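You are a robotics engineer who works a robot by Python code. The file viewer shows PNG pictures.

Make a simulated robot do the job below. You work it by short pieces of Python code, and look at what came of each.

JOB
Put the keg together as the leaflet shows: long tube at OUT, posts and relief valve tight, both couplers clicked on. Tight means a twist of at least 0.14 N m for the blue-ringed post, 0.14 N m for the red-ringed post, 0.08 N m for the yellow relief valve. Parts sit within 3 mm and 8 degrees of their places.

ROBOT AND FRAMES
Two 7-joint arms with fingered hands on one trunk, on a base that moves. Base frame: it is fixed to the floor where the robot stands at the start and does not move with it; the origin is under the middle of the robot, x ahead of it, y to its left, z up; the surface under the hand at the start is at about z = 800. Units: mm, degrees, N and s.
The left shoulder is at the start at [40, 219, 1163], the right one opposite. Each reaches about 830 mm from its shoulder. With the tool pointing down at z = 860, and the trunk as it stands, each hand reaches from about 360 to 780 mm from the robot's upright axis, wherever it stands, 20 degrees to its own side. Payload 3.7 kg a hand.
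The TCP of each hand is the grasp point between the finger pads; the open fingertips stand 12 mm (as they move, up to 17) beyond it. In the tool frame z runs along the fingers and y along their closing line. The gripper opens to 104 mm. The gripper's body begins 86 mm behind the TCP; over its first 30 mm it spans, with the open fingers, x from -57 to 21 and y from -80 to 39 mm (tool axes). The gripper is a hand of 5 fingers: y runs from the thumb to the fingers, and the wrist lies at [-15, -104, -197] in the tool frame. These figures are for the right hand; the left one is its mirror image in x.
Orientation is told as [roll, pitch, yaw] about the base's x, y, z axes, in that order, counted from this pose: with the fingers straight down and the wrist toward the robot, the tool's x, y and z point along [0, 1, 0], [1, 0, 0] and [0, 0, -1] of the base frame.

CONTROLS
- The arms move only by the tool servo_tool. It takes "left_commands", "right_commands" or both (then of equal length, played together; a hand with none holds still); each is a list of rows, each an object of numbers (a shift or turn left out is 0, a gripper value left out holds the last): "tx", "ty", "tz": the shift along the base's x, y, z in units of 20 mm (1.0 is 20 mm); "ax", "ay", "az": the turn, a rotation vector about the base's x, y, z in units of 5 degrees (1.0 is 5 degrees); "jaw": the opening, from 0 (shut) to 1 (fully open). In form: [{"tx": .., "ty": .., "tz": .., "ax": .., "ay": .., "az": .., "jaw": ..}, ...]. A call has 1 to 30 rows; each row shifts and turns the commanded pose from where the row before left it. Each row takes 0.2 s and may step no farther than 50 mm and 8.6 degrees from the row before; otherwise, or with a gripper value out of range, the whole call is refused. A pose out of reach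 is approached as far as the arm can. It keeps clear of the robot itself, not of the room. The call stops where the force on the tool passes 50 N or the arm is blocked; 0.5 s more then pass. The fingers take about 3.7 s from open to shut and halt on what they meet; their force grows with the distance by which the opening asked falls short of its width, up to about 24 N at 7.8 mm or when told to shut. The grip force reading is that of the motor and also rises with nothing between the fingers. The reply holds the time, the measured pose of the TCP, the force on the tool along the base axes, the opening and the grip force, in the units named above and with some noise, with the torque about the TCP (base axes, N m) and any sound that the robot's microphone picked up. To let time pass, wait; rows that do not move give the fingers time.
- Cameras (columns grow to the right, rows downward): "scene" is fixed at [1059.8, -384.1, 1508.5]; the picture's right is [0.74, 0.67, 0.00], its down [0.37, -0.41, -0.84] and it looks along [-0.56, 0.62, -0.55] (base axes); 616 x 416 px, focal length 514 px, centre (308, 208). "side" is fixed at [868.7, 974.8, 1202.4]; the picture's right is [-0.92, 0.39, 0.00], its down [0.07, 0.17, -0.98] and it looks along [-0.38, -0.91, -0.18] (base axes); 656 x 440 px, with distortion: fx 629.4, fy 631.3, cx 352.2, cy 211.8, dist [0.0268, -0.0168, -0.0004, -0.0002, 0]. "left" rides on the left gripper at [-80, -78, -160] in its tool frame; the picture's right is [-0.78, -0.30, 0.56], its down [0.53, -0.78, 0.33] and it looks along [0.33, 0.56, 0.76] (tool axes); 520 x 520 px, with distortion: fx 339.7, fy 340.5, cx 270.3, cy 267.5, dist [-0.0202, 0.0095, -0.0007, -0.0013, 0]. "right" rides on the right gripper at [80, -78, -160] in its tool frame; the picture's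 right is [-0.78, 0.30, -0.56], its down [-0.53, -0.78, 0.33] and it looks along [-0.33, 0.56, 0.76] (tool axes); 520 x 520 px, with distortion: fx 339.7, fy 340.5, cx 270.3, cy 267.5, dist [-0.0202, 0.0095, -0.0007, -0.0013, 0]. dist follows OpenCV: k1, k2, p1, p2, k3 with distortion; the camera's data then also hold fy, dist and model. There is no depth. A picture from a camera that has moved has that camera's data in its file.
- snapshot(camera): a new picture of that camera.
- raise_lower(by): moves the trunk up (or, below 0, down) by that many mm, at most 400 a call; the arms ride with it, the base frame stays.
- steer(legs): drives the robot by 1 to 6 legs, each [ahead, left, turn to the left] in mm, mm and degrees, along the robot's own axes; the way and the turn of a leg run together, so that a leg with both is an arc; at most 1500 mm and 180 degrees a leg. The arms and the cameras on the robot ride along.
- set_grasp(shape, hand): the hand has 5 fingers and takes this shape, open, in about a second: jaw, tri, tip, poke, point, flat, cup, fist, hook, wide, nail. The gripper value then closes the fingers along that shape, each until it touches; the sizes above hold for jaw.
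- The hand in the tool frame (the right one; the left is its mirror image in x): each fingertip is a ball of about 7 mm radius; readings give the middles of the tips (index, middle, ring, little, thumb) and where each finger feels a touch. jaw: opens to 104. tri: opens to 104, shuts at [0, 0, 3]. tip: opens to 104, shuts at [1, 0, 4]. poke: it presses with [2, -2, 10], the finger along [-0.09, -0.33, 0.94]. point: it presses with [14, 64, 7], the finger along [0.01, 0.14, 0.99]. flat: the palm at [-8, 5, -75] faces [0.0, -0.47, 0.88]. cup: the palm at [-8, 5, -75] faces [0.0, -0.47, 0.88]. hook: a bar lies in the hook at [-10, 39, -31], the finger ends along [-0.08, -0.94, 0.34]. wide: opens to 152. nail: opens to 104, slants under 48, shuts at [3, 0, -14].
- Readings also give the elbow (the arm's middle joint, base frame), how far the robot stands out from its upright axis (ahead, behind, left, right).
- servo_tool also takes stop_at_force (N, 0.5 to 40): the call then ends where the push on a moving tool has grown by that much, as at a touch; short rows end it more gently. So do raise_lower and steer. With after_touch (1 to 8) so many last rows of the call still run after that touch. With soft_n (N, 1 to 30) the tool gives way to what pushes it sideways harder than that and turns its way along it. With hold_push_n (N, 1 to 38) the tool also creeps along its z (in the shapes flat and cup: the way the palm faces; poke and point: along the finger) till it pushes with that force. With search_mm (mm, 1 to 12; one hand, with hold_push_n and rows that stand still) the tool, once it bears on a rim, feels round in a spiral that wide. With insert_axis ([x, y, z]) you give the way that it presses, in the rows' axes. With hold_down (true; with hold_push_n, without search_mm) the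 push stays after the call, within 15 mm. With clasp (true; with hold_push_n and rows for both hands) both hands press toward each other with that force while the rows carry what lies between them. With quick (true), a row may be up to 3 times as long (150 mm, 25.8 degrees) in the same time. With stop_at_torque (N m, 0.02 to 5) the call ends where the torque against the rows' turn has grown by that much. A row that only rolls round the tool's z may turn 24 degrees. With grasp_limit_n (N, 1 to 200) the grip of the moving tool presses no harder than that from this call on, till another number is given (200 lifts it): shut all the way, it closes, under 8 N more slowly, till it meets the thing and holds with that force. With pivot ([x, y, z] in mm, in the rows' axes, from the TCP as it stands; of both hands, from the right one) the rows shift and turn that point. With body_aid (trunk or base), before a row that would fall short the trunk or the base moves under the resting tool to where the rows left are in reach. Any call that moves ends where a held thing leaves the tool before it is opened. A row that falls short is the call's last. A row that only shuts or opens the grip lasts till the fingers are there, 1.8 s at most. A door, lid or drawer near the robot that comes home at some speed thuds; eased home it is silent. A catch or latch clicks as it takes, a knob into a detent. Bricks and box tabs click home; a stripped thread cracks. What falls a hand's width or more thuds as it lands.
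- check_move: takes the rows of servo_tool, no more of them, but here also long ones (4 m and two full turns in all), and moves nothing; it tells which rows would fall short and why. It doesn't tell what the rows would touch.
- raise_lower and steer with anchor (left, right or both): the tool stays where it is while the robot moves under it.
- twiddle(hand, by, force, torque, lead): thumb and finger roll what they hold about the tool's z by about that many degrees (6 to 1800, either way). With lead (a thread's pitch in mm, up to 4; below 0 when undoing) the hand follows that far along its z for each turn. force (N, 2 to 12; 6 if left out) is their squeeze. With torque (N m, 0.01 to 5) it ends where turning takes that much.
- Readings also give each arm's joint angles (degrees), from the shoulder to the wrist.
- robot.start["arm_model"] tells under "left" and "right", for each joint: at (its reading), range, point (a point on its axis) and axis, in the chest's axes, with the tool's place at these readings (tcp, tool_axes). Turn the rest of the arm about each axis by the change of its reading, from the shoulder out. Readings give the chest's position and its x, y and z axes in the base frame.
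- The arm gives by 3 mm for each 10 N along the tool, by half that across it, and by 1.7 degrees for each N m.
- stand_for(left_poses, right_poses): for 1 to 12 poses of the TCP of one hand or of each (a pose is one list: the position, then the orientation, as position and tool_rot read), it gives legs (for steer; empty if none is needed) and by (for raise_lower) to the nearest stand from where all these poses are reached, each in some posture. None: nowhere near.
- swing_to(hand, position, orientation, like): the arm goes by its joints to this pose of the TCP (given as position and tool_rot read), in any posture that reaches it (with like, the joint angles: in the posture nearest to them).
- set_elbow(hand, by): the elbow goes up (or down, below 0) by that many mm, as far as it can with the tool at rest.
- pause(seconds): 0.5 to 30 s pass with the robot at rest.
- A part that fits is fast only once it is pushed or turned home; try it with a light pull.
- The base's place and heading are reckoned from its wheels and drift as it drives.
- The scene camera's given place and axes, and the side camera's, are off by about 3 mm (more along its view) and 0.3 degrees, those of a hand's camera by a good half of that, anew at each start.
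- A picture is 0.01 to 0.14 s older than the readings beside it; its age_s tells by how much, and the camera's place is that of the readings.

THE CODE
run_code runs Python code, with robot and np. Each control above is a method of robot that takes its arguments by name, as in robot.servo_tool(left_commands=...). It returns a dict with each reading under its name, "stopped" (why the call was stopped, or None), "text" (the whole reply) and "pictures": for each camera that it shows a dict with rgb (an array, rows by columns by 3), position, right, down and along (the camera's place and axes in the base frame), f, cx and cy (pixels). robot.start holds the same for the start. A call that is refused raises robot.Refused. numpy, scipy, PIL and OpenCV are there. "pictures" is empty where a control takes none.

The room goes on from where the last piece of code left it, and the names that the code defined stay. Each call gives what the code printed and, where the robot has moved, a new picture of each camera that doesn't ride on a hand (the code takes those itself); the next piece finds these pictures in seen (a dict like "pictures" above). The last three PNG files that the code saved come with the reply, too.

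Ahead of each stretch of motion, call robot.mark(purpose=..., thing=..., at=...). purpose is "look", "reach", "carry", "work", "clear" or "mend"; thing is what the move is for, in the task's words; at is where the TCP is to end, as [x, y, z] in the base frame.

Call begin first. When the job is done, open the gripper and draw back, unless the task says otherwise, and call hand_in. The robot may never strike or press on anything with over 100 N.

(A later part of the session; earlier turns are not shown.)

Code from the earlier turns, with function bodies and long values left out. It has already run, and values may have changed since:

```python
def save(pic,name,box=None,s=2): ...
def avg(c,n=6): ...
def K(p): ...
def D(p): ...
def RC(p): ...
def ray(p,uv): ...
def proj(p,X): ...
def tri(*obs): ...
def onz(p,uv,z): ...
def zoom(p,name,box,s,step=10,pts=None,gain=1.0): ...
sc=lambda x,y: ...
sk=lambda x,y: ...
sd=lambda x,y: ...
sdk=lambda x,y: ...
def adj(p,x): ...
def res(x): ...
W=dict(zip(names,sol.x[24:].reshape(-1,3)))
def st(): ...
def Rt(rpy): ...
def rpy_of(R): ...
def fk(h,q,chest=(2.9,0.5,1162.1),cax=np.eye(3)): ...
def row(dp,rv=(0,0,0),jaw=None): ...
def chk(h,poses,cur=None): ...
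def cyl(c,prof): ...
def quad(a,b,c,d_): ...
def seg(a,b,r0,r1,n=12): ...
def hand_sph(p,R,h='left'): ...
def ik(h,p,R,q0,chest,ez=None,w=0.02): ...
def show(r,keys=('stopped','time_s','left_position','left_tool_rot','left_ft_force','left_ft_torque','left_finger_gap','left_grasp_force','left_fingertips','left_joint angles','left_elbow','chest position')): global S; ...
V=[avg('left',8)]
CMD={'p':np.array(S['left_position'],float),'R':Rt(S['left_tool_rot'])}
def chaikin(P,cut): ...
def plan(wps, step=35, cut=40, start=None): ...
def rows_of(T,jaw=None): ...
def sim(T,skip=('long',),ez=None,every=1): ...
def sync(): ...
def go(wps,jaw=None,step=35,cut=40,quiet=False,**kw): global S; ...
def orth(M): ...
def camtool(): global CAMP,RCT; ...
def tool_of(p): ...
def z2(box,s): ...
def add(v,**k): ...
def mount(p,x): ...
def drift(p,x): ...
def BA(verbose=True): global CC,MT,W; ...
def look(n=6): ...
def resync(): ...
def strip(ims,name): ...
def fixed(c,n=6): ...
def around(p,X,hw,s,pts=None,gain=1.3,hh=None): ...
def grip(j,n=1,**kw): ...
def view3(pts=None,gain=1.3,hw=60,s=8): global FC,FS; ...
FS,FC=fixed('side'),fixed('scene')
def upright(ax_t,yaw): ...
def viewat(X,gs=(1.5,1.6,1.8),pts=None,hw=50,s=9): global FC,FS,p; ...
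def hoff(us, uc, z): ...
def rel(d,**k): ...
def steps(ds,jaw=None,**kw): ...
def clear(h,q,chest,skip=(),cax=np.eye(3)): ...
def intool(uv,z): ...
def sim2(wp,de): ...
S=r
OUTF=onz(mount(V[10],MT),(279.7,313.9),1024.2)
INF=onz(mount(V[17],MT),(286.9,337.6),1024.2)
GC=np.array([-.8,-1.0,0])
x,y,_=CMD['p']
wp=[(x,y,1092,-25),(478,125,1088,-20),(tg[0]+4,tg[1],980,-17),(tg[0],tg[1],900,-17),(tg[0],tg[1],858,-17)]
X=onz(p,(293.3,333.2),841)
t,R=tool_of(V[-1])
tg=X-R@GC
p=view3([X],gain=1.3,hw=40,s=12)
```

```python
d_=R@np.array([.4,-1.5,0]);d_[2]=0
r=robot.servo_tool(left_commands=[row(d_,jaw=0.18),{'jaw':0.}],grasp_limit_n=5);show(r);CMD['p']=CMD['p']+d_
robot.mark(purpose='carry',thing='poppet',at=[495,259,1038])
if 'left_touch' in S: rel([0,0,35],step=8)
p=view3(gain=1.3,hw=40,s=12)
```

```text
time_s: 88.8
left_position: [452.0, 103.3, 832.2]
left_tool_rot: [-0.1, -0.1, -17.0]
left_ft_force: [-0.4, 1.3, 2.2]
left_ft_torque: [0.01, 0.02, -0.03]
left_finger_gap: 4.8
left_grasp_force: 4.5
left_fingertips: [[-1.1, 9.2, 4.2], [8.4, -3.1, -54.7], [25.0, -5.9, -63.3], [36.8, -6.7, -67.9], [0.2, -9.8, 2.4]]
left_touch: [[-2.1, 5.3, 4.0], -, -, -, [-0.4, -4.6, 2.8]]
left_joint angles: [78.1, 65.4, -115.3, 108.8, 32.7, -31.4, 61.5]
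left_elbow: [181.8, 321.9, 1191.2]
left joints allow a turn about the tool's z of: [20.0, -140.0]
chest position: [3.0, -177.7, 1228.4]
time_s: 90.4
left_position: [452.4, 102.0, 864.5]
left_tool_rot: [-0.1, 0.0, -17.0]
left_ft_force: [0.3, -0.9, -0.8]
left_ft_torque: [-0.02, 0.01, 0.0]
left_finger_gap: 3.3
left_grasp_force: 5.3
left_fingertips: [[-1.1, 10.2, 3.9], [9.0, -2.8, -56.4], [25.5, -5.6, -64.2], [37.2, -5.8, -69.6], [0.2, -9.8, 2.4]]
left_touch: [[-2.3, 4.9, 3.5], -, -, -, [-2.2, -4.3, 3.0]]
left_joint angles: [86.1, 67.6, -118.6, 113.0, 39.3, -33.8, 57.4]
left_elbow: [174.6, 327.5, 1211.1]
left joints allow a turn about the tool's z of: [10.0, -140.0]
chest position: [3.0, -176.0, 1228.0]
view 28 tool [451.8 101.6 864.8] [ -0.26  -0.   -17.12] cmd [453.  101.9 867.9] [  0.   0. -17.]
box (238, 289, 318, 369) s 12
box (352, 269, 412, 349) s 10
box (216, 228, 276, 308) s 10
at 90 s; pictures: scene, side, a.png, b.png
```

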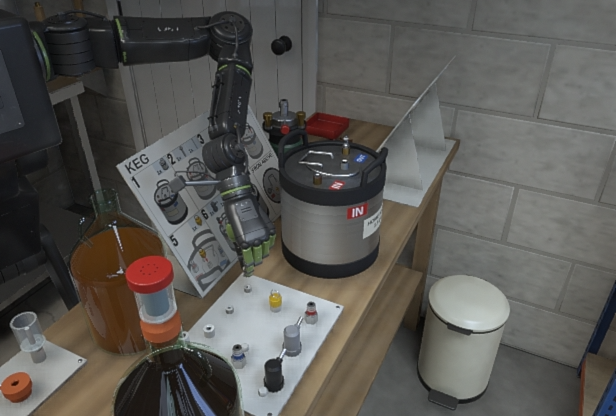

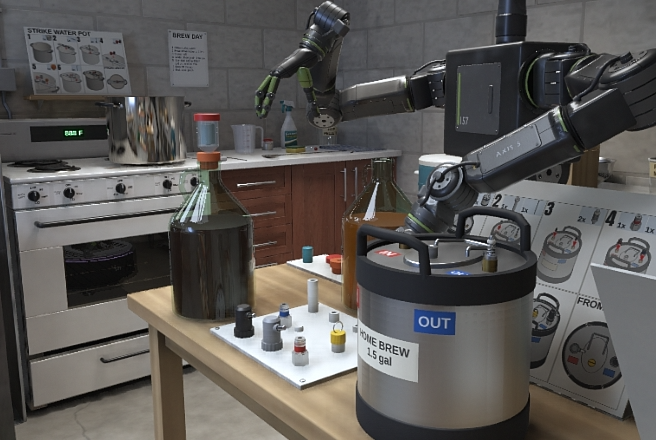

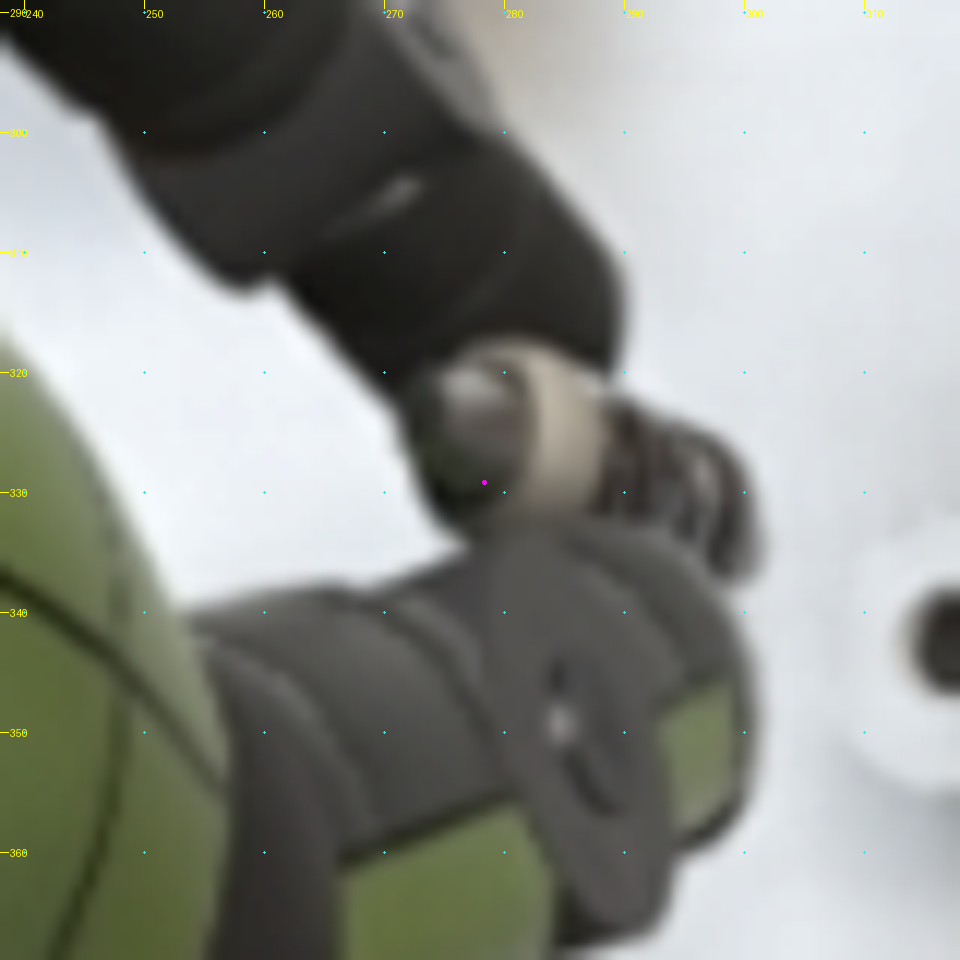

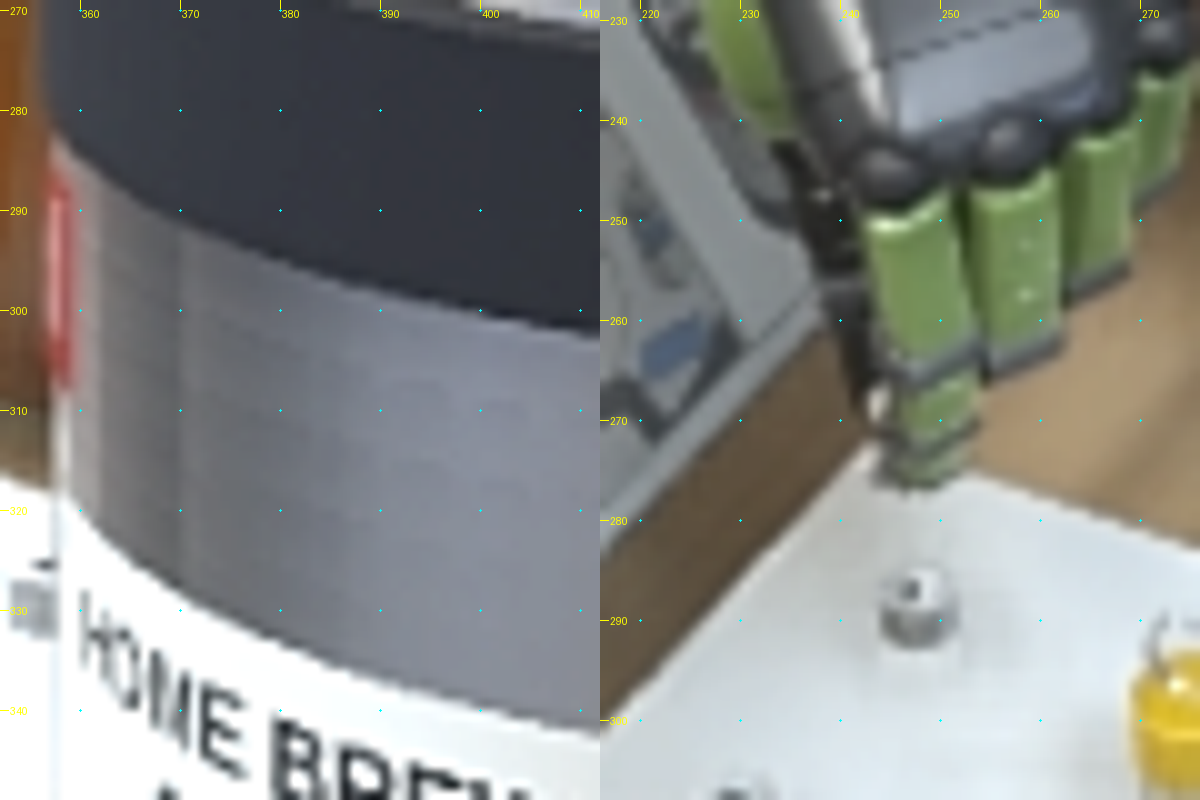

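```python
pt=intool((295,332),14);print(intool((273.5,323.5),-9),pt)
tg=INF+[1.5,-.5,0]-Rt((0,0,-25))@np.array([pt[0],pt[1],0]);x,y,_=CMD['p']
wp=[(x+6,y,1000,-17),(475,135,1092,-22),(tg[0],tg[1],1085,-25),(tg[0],tg[1],1051,-25)]
sim(plan(wp));go(wp,step=30,cut=50)
viewat(INF,gs=(1.2,1.8,1.8),hw=40,s=12)
```

```text
[-2.8  0.  -9. ] [-2.8 -0.3 14. ]
worst ((43, 'fing', 'handles'), [497.0, 261.0, 1051.0, 0.0, 0.0, -25.0], np.float64(0.0)) end [(43, 'fing', 'handles'), (75, 'fing', 'keg'), (76, 'palm', 'handles')] elbow [ 117.  350. 1247.]
time_s: 94.6
left_position: [496.7, 261.5, 1050.2]
left_tool_rot: [0.0, 0.3, -24.8]
left_ft_force: [-0.5, -0.3, -0.1]
left_ft_torque: [0.01, -0.01, 0.02]
left_finger_gap: 4.8
left_grasp_force: 2.6
left_fingertips: [[-1.1, 10.2, 3.9], [8.1, -3.3, -54.0], [24.2, -6.0, -60.9], [36.7, -6.8, -66.4], [0.2, -9.8, 2.4]]
left_touch: [[-1.9, 4.8, 3.8], -, -, -, [-1.5, -4.2, 2.8]]
left_joint angles: [109.6, 79.2, -109.2, 90.3, 103.9, -54.6, -17.8]
left_elbow: [113.8, 350.2, 1249.7]
left joints allow a turn about the tool's z of: [100.0, -200.0]
chest position: [3.0, -176.1, 1227.8]
view 29 tool [ 496.3  261.8 1051.4] [  0.     0.31 -24.69] cmd [ 497.1  261.3 1051. ] [  0.   0. -25.]
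box (266, 296, 346, 376) s 12
box (381, 179, 431, 259) s 12
box (292, 124, 342, 204) s 12
at 95 s; pictures: scene, side, a.png, b.png
```

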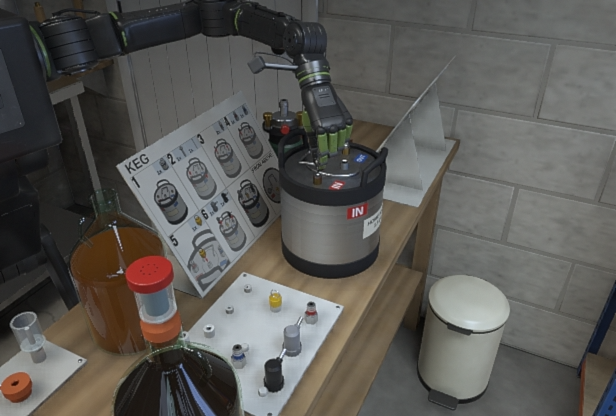

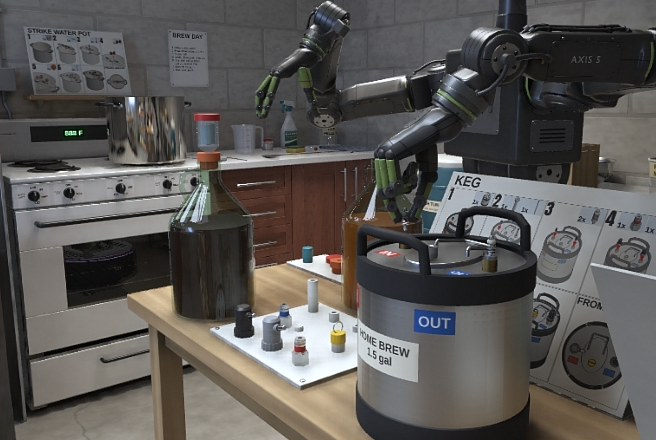

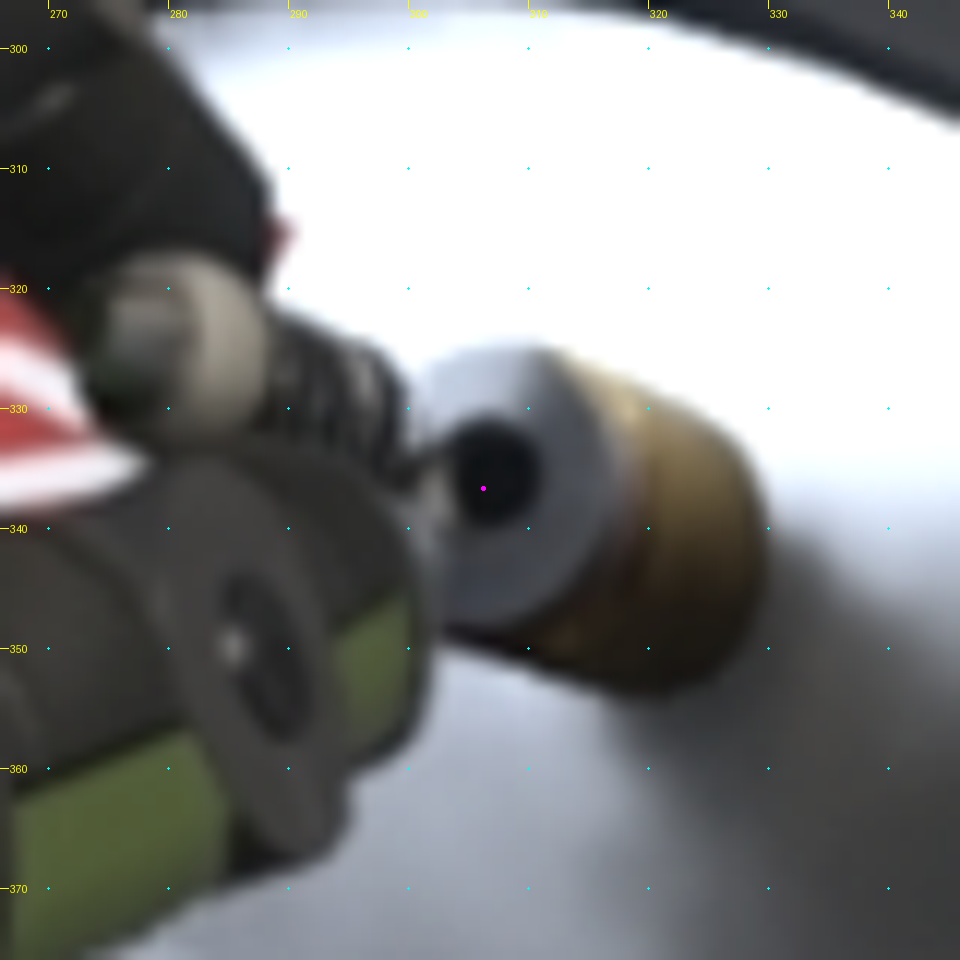

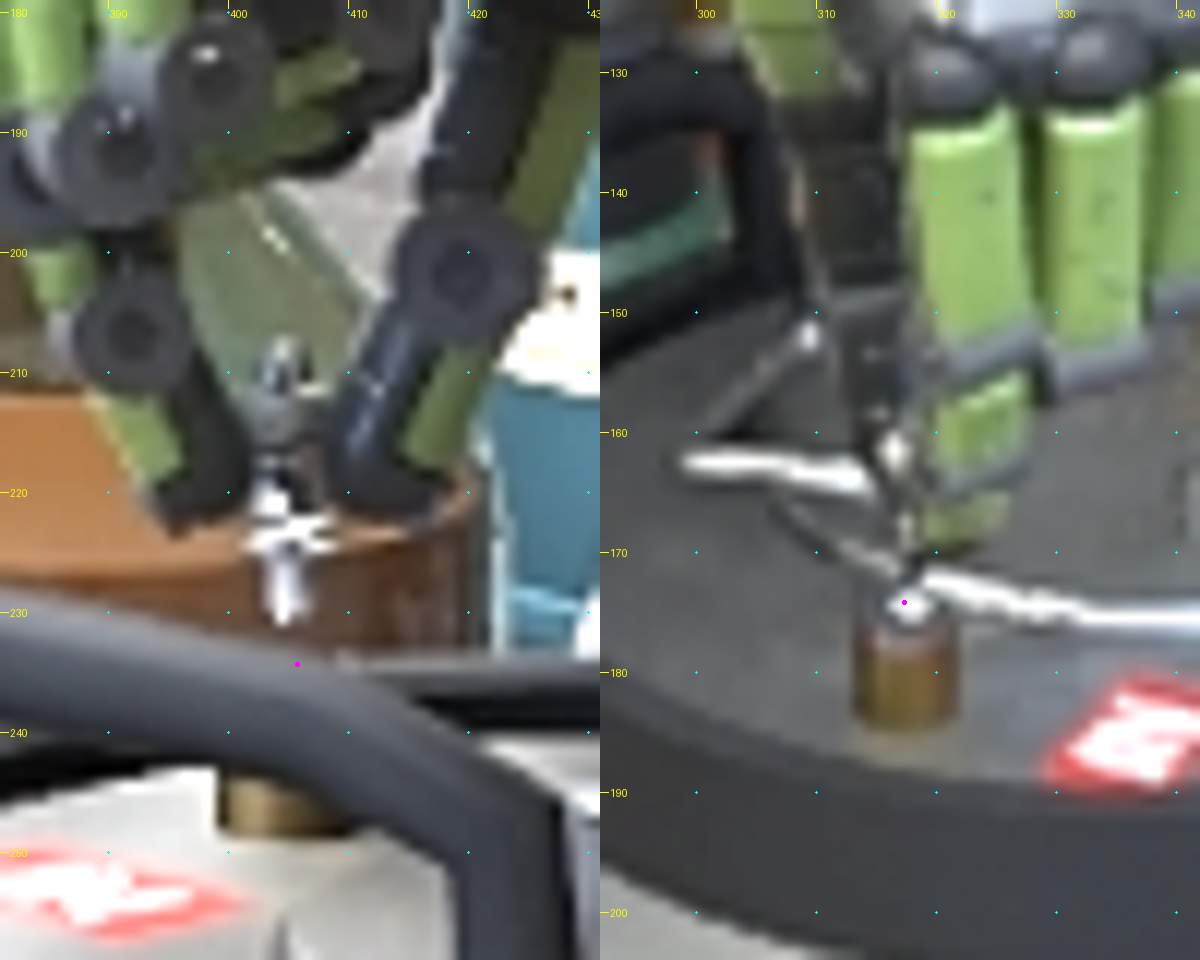

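```python
t,R=tool_of(V[-1]);h=intool((306.5,335.4),26.5);d1=R@(h-[-2.6,-.1,h[2]]);print(h,d1)
steps([(d1[0],d1[1],-1),(0,0,-1),(0,0,-1.5),(0,0,-1.5),(0,0,-1.5),(0,0,-2),(0,0,-2),(0,0,-1.5)],stop_at_force=1.5)
viewat(INF,gs=(1.2,1.8,1.8),hw=40,s=12)
```

```text
[-3.8 -0.5 26.5] [-0.86468674 -0.9232077   0.00209312]
time_s: 96.9
left_position: [493.2, 260.7, 1038.1]
left_tool_rot: [0.2, 0.3, -24.9]
left_ft_force: [-0.5, 0.1, 1.1]
left_ft_torque: [0.01, -0.02, 0.04]
left_finger_gap: 4.5
left_grasp_force: 3.3
left_fingertips: [[-1.1, 10.2, 3.9], [8.1, -3.3, -54.0], [24.2, -6.0, -60.9], [36.7, -6.8, -66.4], [0.1, -9.4, 2.5]]
left_touch: [[-1.3, 4.8, 4.7], -, -, -, [-1.4, -4.4, 3.1]]
left_joint angles: [108.1, 79.5, -109.6, 90.9, 103.5, -52.6, -17.9]
left_elbow: [109.5, 348.0, 1245.4]
left joints allow a turn about the tool's z of: [100.0, -200.0]
chest position: [2.9, -176.1, 1227.8]
view 30 tool [ 494.1  260.4 1038.1] [  0.16   0.37 -24.79] cmd [ 496.2  260.4 1039. ] [  0.   0. -25.]
box (251, 292, 331, 372) s 12
box (381, 179, 431, 259) s 12
box (292, 124, 342, 204) s 12
at 97 s; pictures: scene, side, a.png, b.png
```

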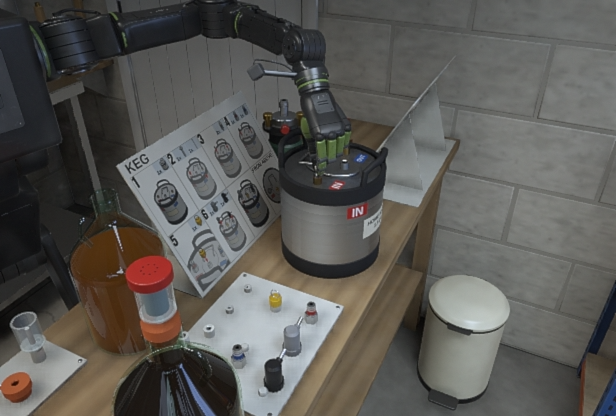

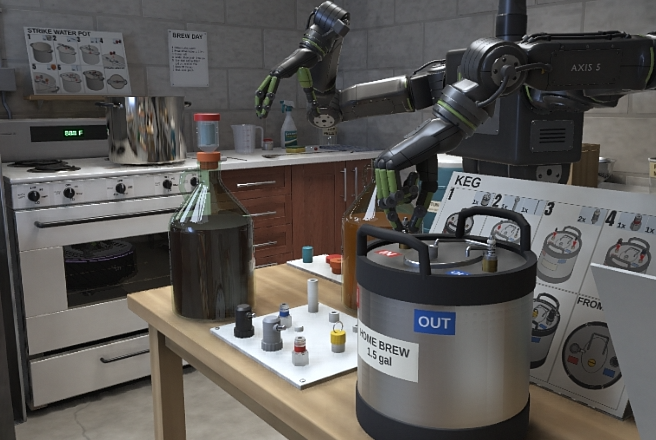

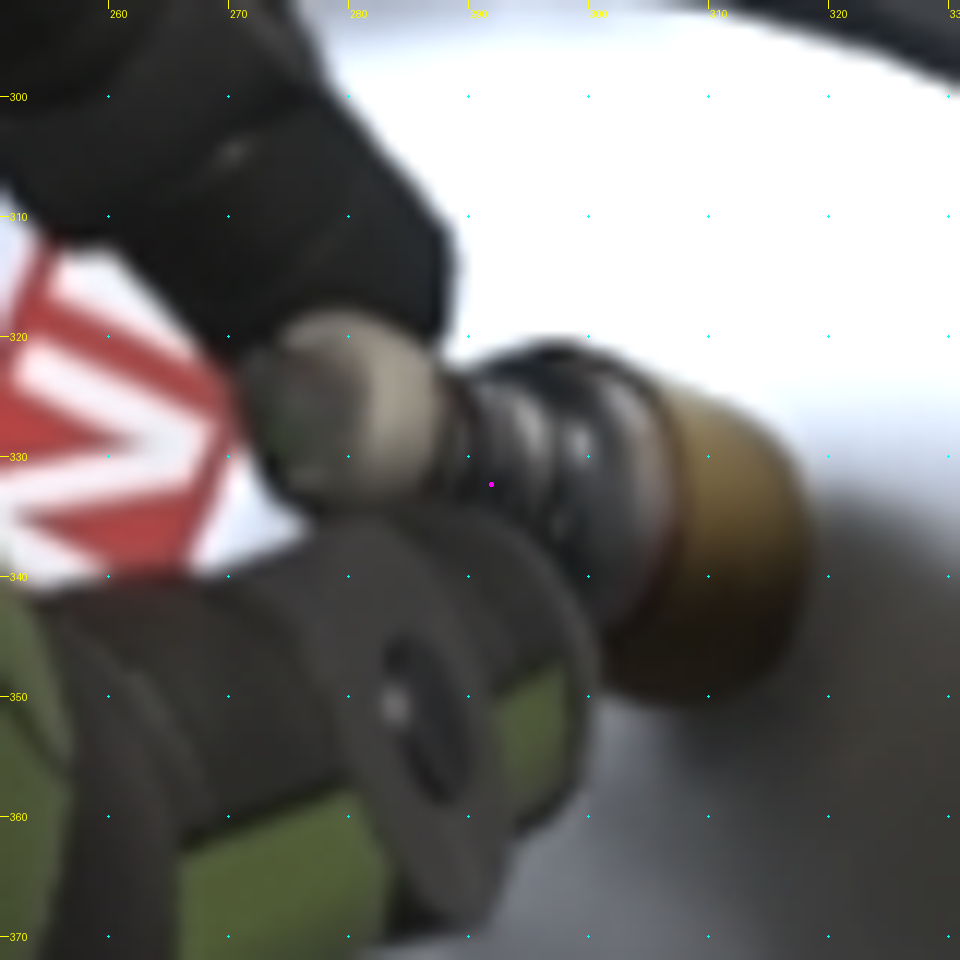

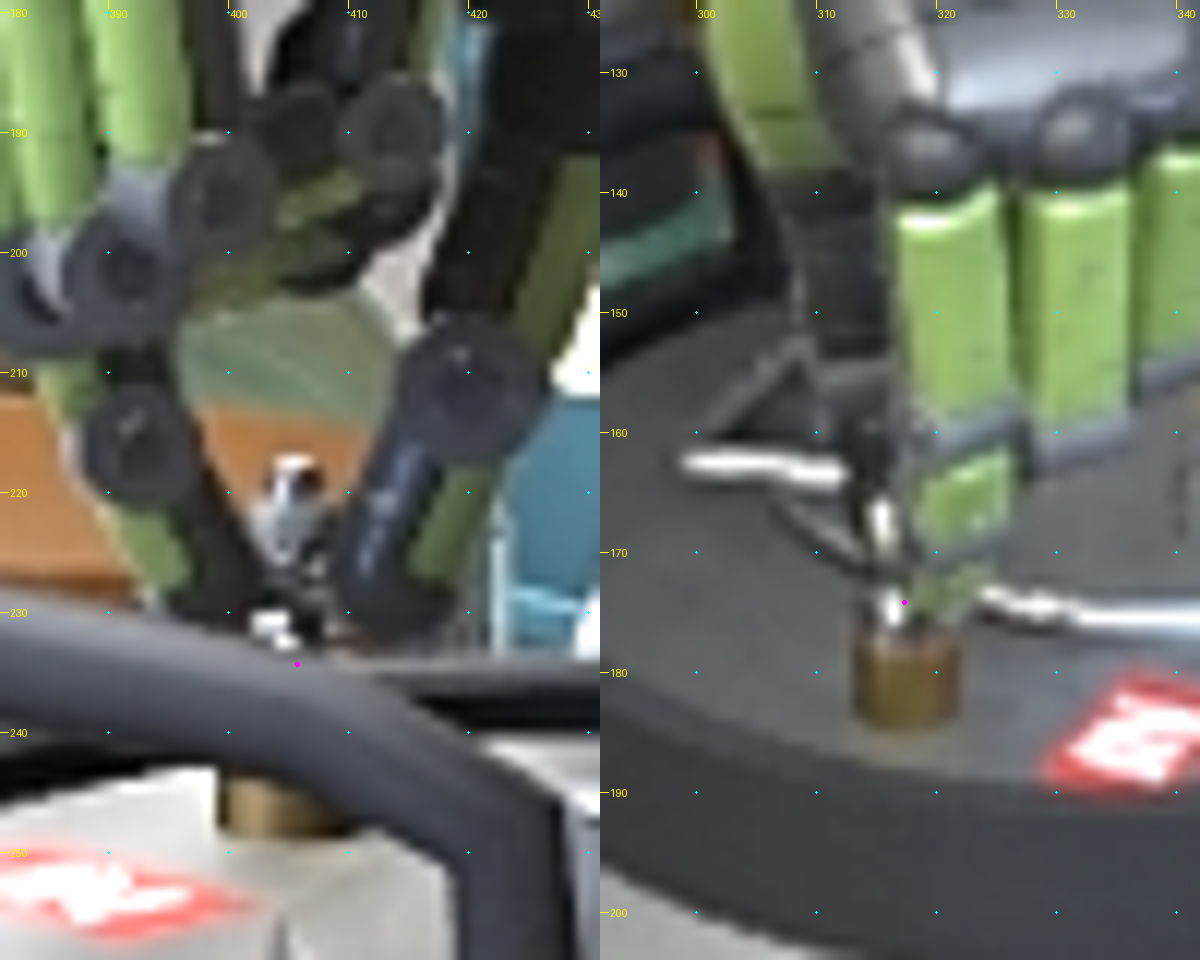

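```python
robot.mark(purpose='clear',thing='poppet',at=[496,260,1085])
grip(0.25)
viewat(INF,gs=(1.2,1.8,1.8),hw=40,s=12)
x,y,_=CMD['p'];X=W['red']
wp=[(x,y,1092,-25),(590,115,1085,0),(X[0],X[1],980,12),(X[0],X[1],875,12),(X[0],X[1],837,12)]
T=plan(wp,cut=35);sim(T);print(robot.check_move(left_commands=rows_of(T))['text'])
strip([zoom(FS,None,(285,325,315,372),18,pts=[W['red']-[0,0,z] for z in (0,10,20,30,41.5)]),zoom(FS,None,(320,315,355,362),18,pts=[W['valve']-[0,0,z] for z in (-20,-10,0,10,20,31)])],'c.png')
```

```text
time_s: 98.4
left_position: [493.1, 260.9, 1037.9]
left_tool_rot: [0.1, 0.3, -24.7]
left_ft_force: [-0.9, 0.0, -0.4]
left_mean force: [-0.19, 0.05, 0.06]
left_ft_torque: [0.0, 0.0, -0.02]
left_finger_gap: 24.9
left_grasp_force: 0.1
left_fingertips: [[-0.4, 21.1, 3.8], [8.1, -4.1, -47.3], [25.2, -5.9, -55.6], [36.7, -7.2, -62.9], [0.7, -20.7, 3.1]]
left_joint angles: [108.0, 79.5, -109.6, 90.9, 103.5, -52.6, -17.9]
left_elbow: [109.5, 348.0, 1245.4]
left joints allow a turn about the tool's z of: [100.0, -200.0]
chest position: [3.0, -176.0, 1227.8]
view 31 tool [ 494.1  260.5 1037.9] [  0.15   0.38 -24.78] cmd [ 496.2  260.4 1039. ] [  0.   0. -25.]
box (251, 292, 331, 372) s 12
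box (381, 179, 431, 259) s 12
box (292, 124, 342, 204) s 12
worst ((34, 'fing', 'handles'), [496.0, 260.0, 1039.0, 0.0, 0.0, -25.0], np.float64(0.0)) end [(40, 'fore', 'handles'), (49, 'fore', 'keg'), (54, 'palm', 'keg')] elbow [ 279.  248. 1186.]
every row is in reach
left fingertips at the last pose, as now bent (base frame): [[618.0, 132.0, 831.0], [592.0, 135.0, 883.0], [587.0, 151.0, 891.0], [583.0, 161.0, 898.0], [577.0, 123.0, 832.0]]
at 98 s; pictures: scene, side, a.png, b.png, c.png
```

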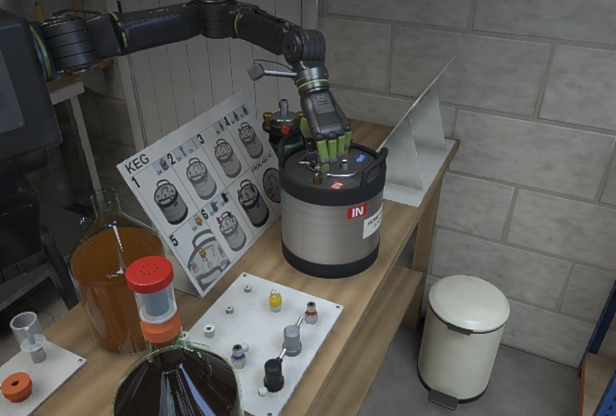

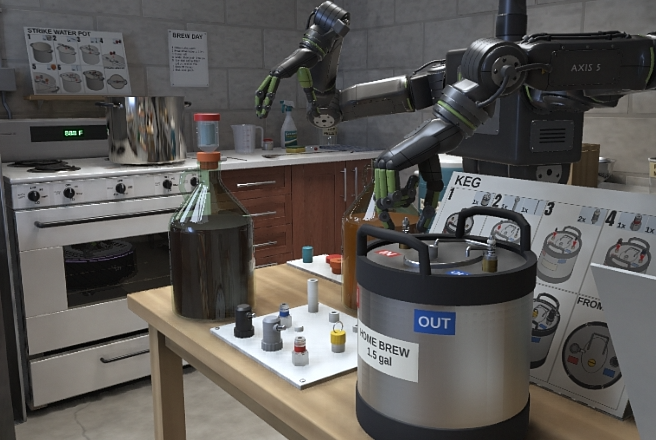

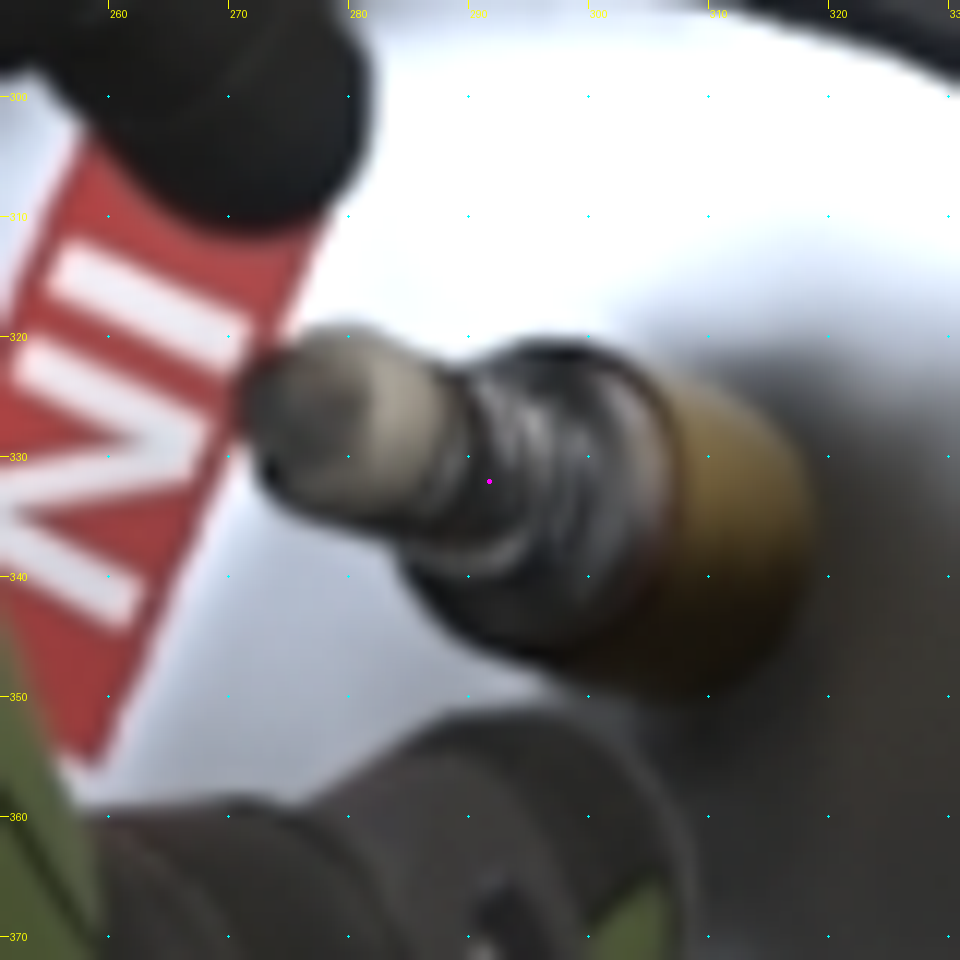

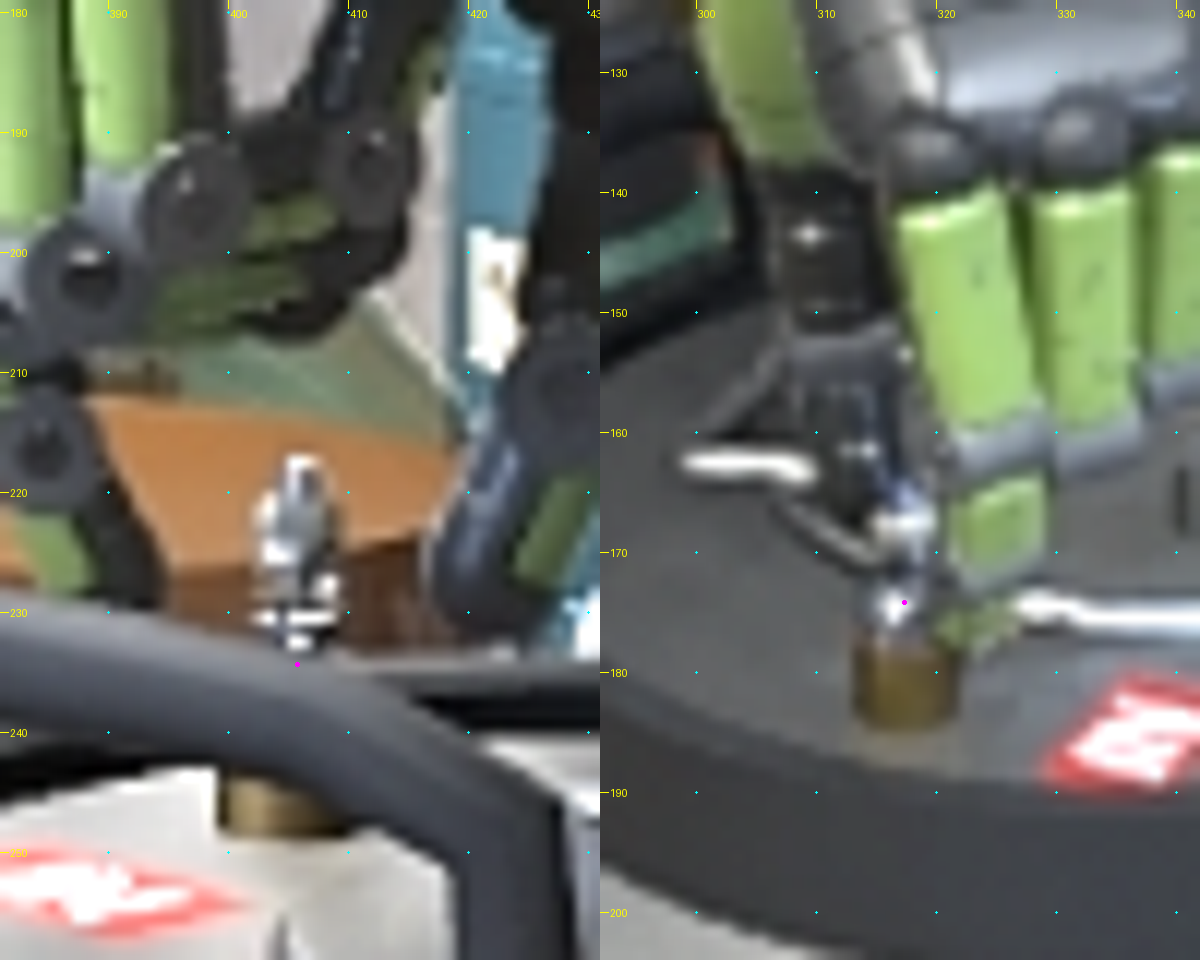

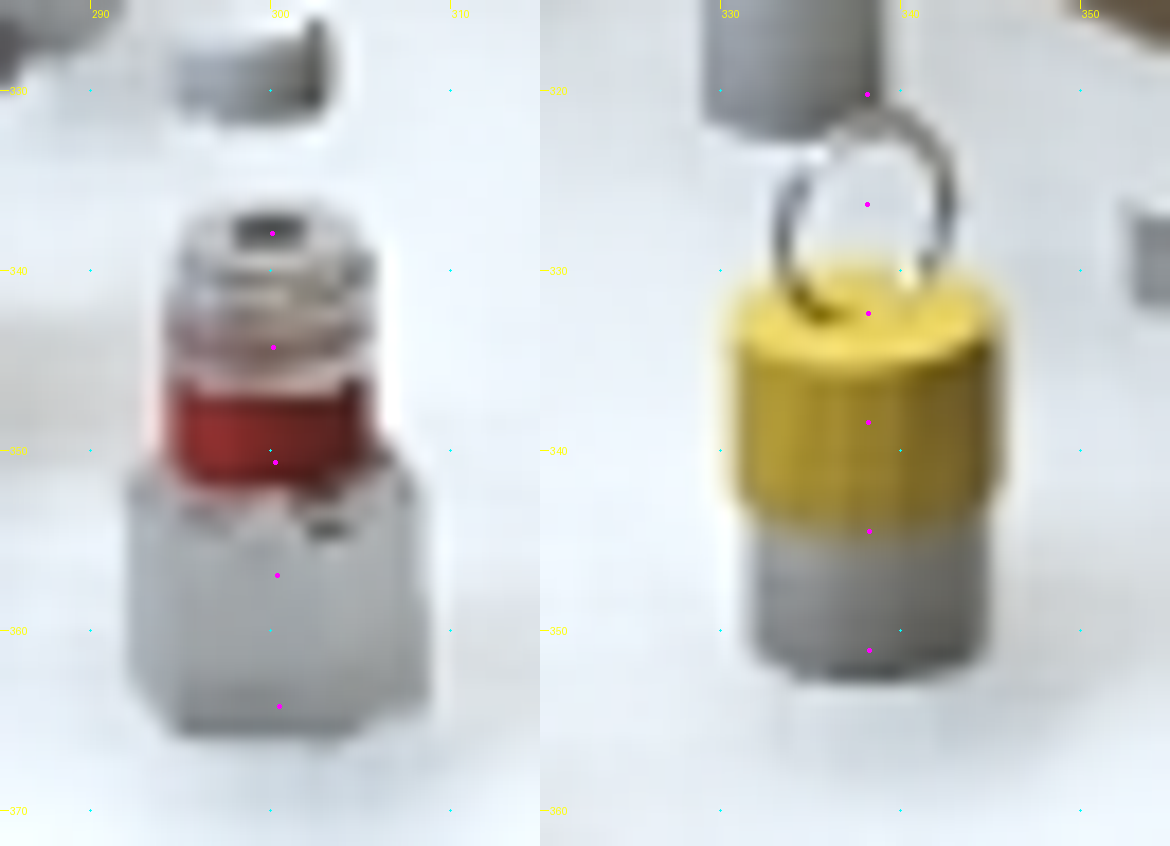

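```python
robot.mark(purpose='reach',thing='red-ringed post',at=[600,127,839])
go(wp[:-1],jaw=0.33,step=32,cut=35)
p=look();print(clear('left',S['left_joint angles'],np.array(S['chest position']),('long',))[:5])
around(p,W['red'],40,12,pts=[W['red']-[0,0,z] for z in (0,10,20,41.5)],gain=1.).save('a.png')
```

```text
time_s: 102.8
left_position: [597.8, 127.3, 872.7]
left_tool_rot: [0.0, 0.0, 12.0]
left_ft_force: [-0.3, 0.3, 0.4]
left_ft_torque: [0.02, -0.04, 0.0]
left_finger_gap: 31.0
left_grasp_force: 0.1
left_fingertips: [[-0.1, 24.2, 3.4], [8.1, -4.1, -47.3], [25.7, -7.1, -56.3], [37.1, -8.4, -62.0], [-0.4, -24.6, 2.2]]
left_joint angles: [89.3, 45.4, -119.4, 82.9, 51.1, -42.1, 76.2]
left_elbow: [273.0, 256.9, 1216.3]
left joints allow a turn about the tool's z of: [20.0, -100.0]
chest position: [4.6, -177.8, 1229.9]
view 32 tool [600.  127.3 873.2] [-0.04  0.02 11.92] cmd [599.6 126.7 875. ] [ 0.  0. 12.]
[(56, 'palm', 'keg'), (66, 'fore', 'handles'), (75, 'fore', 'keg'), (88, 'cam', 'keg'), (88, 'fing', 'keg')]
box (260, 297, 340, 377) s 12
at 103 s; pictures: scene, side, a.png
```

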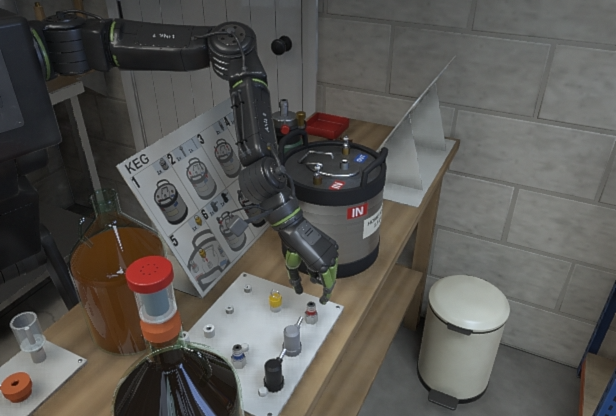

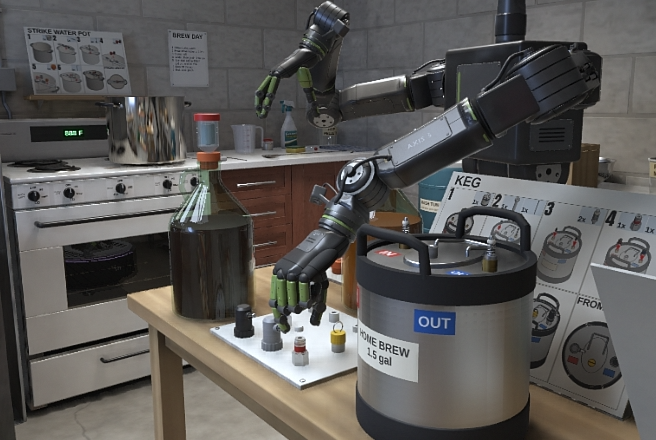

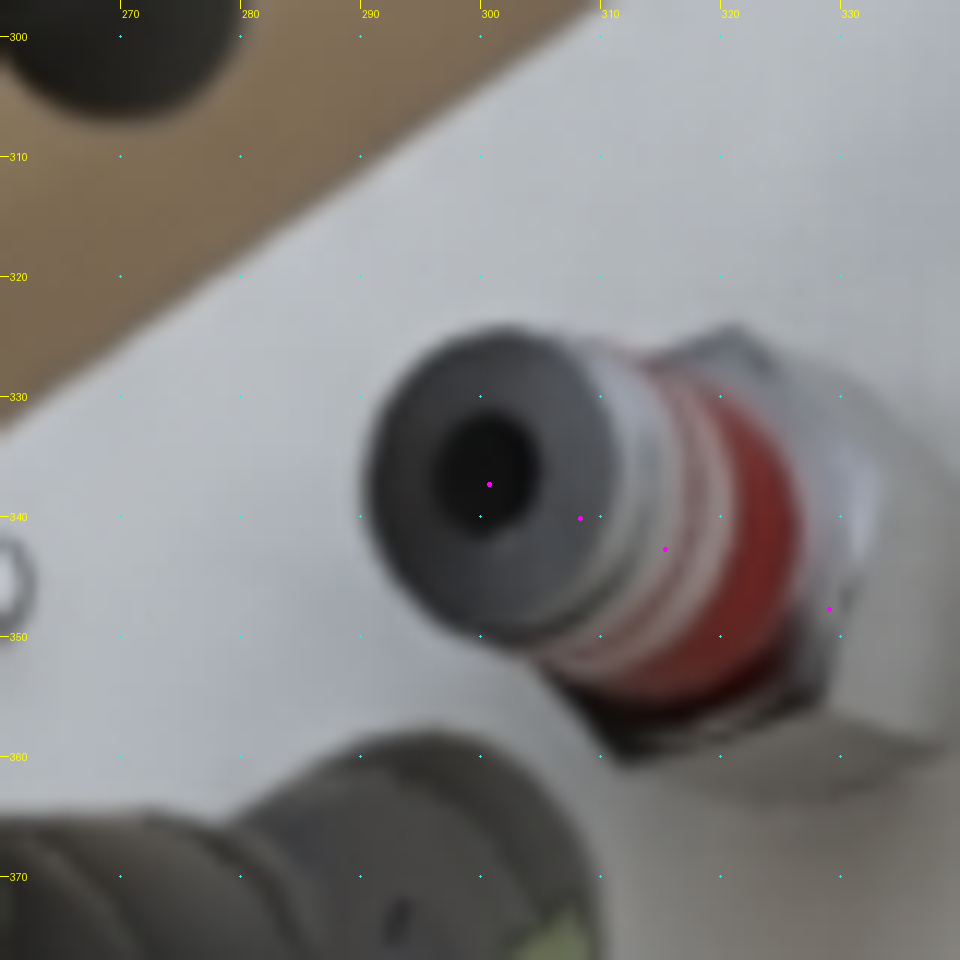

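```python
GC=np.array([-.3,-.6,0])
X=onz(p,(300.5,336.6),848.5);print(X)
t,R=tool_of(V[-1]);tg=X-R@GC
rel([tg[0]-t[0],tg[1]-t[1],839-t[2]],step=12,stop_at_force=4)
p=view3([X],gain=1.2,hw=45,s=11)
```

```text
[600.1 126.8 848.5]
time_s: 104.6
left_position: [598.1, 128.4, 838.5]
left_tool_rot: [0.0, 0.0, 12.0]
left_ft_force: [-0.1, 0.7, 0.1]
left_ft_torque: [-0.01, 0.0, 0.02]
left_finger_gap: 31.0
left_grasp_force: 0.1
left_fingertips: [[-0.1, 24.2, 3.4], [8.1, -4.1, -47.3], [25.7, -7.1, -56.3], [37.1, -8.4, -62.0], [-0.4, -24.6, 2.2]]
left_joint angles: [84.3, 43.5, -118.7, 79.0, 47.5, -39.3, 78.5]
left_elbow: [281.1, 246.2, 1195.5]
left joints allow a turn about the tool's z of: [20.0, -90.0]
chest position: [4.6, -177.7, 1229.8]
view 33 tool [599.2 126.3 838.4] [-0.08  0.2  12.  ] cmd [600.2 126.6 840.8] [ 0.  0. 12.]
box (233, 284, 323, 374) s 11
box (270, 304, 330, 384) s 10
box (281, 268, 341, 348) s 10
at 105 s; pictures: scene, side, a.png, b.png
```

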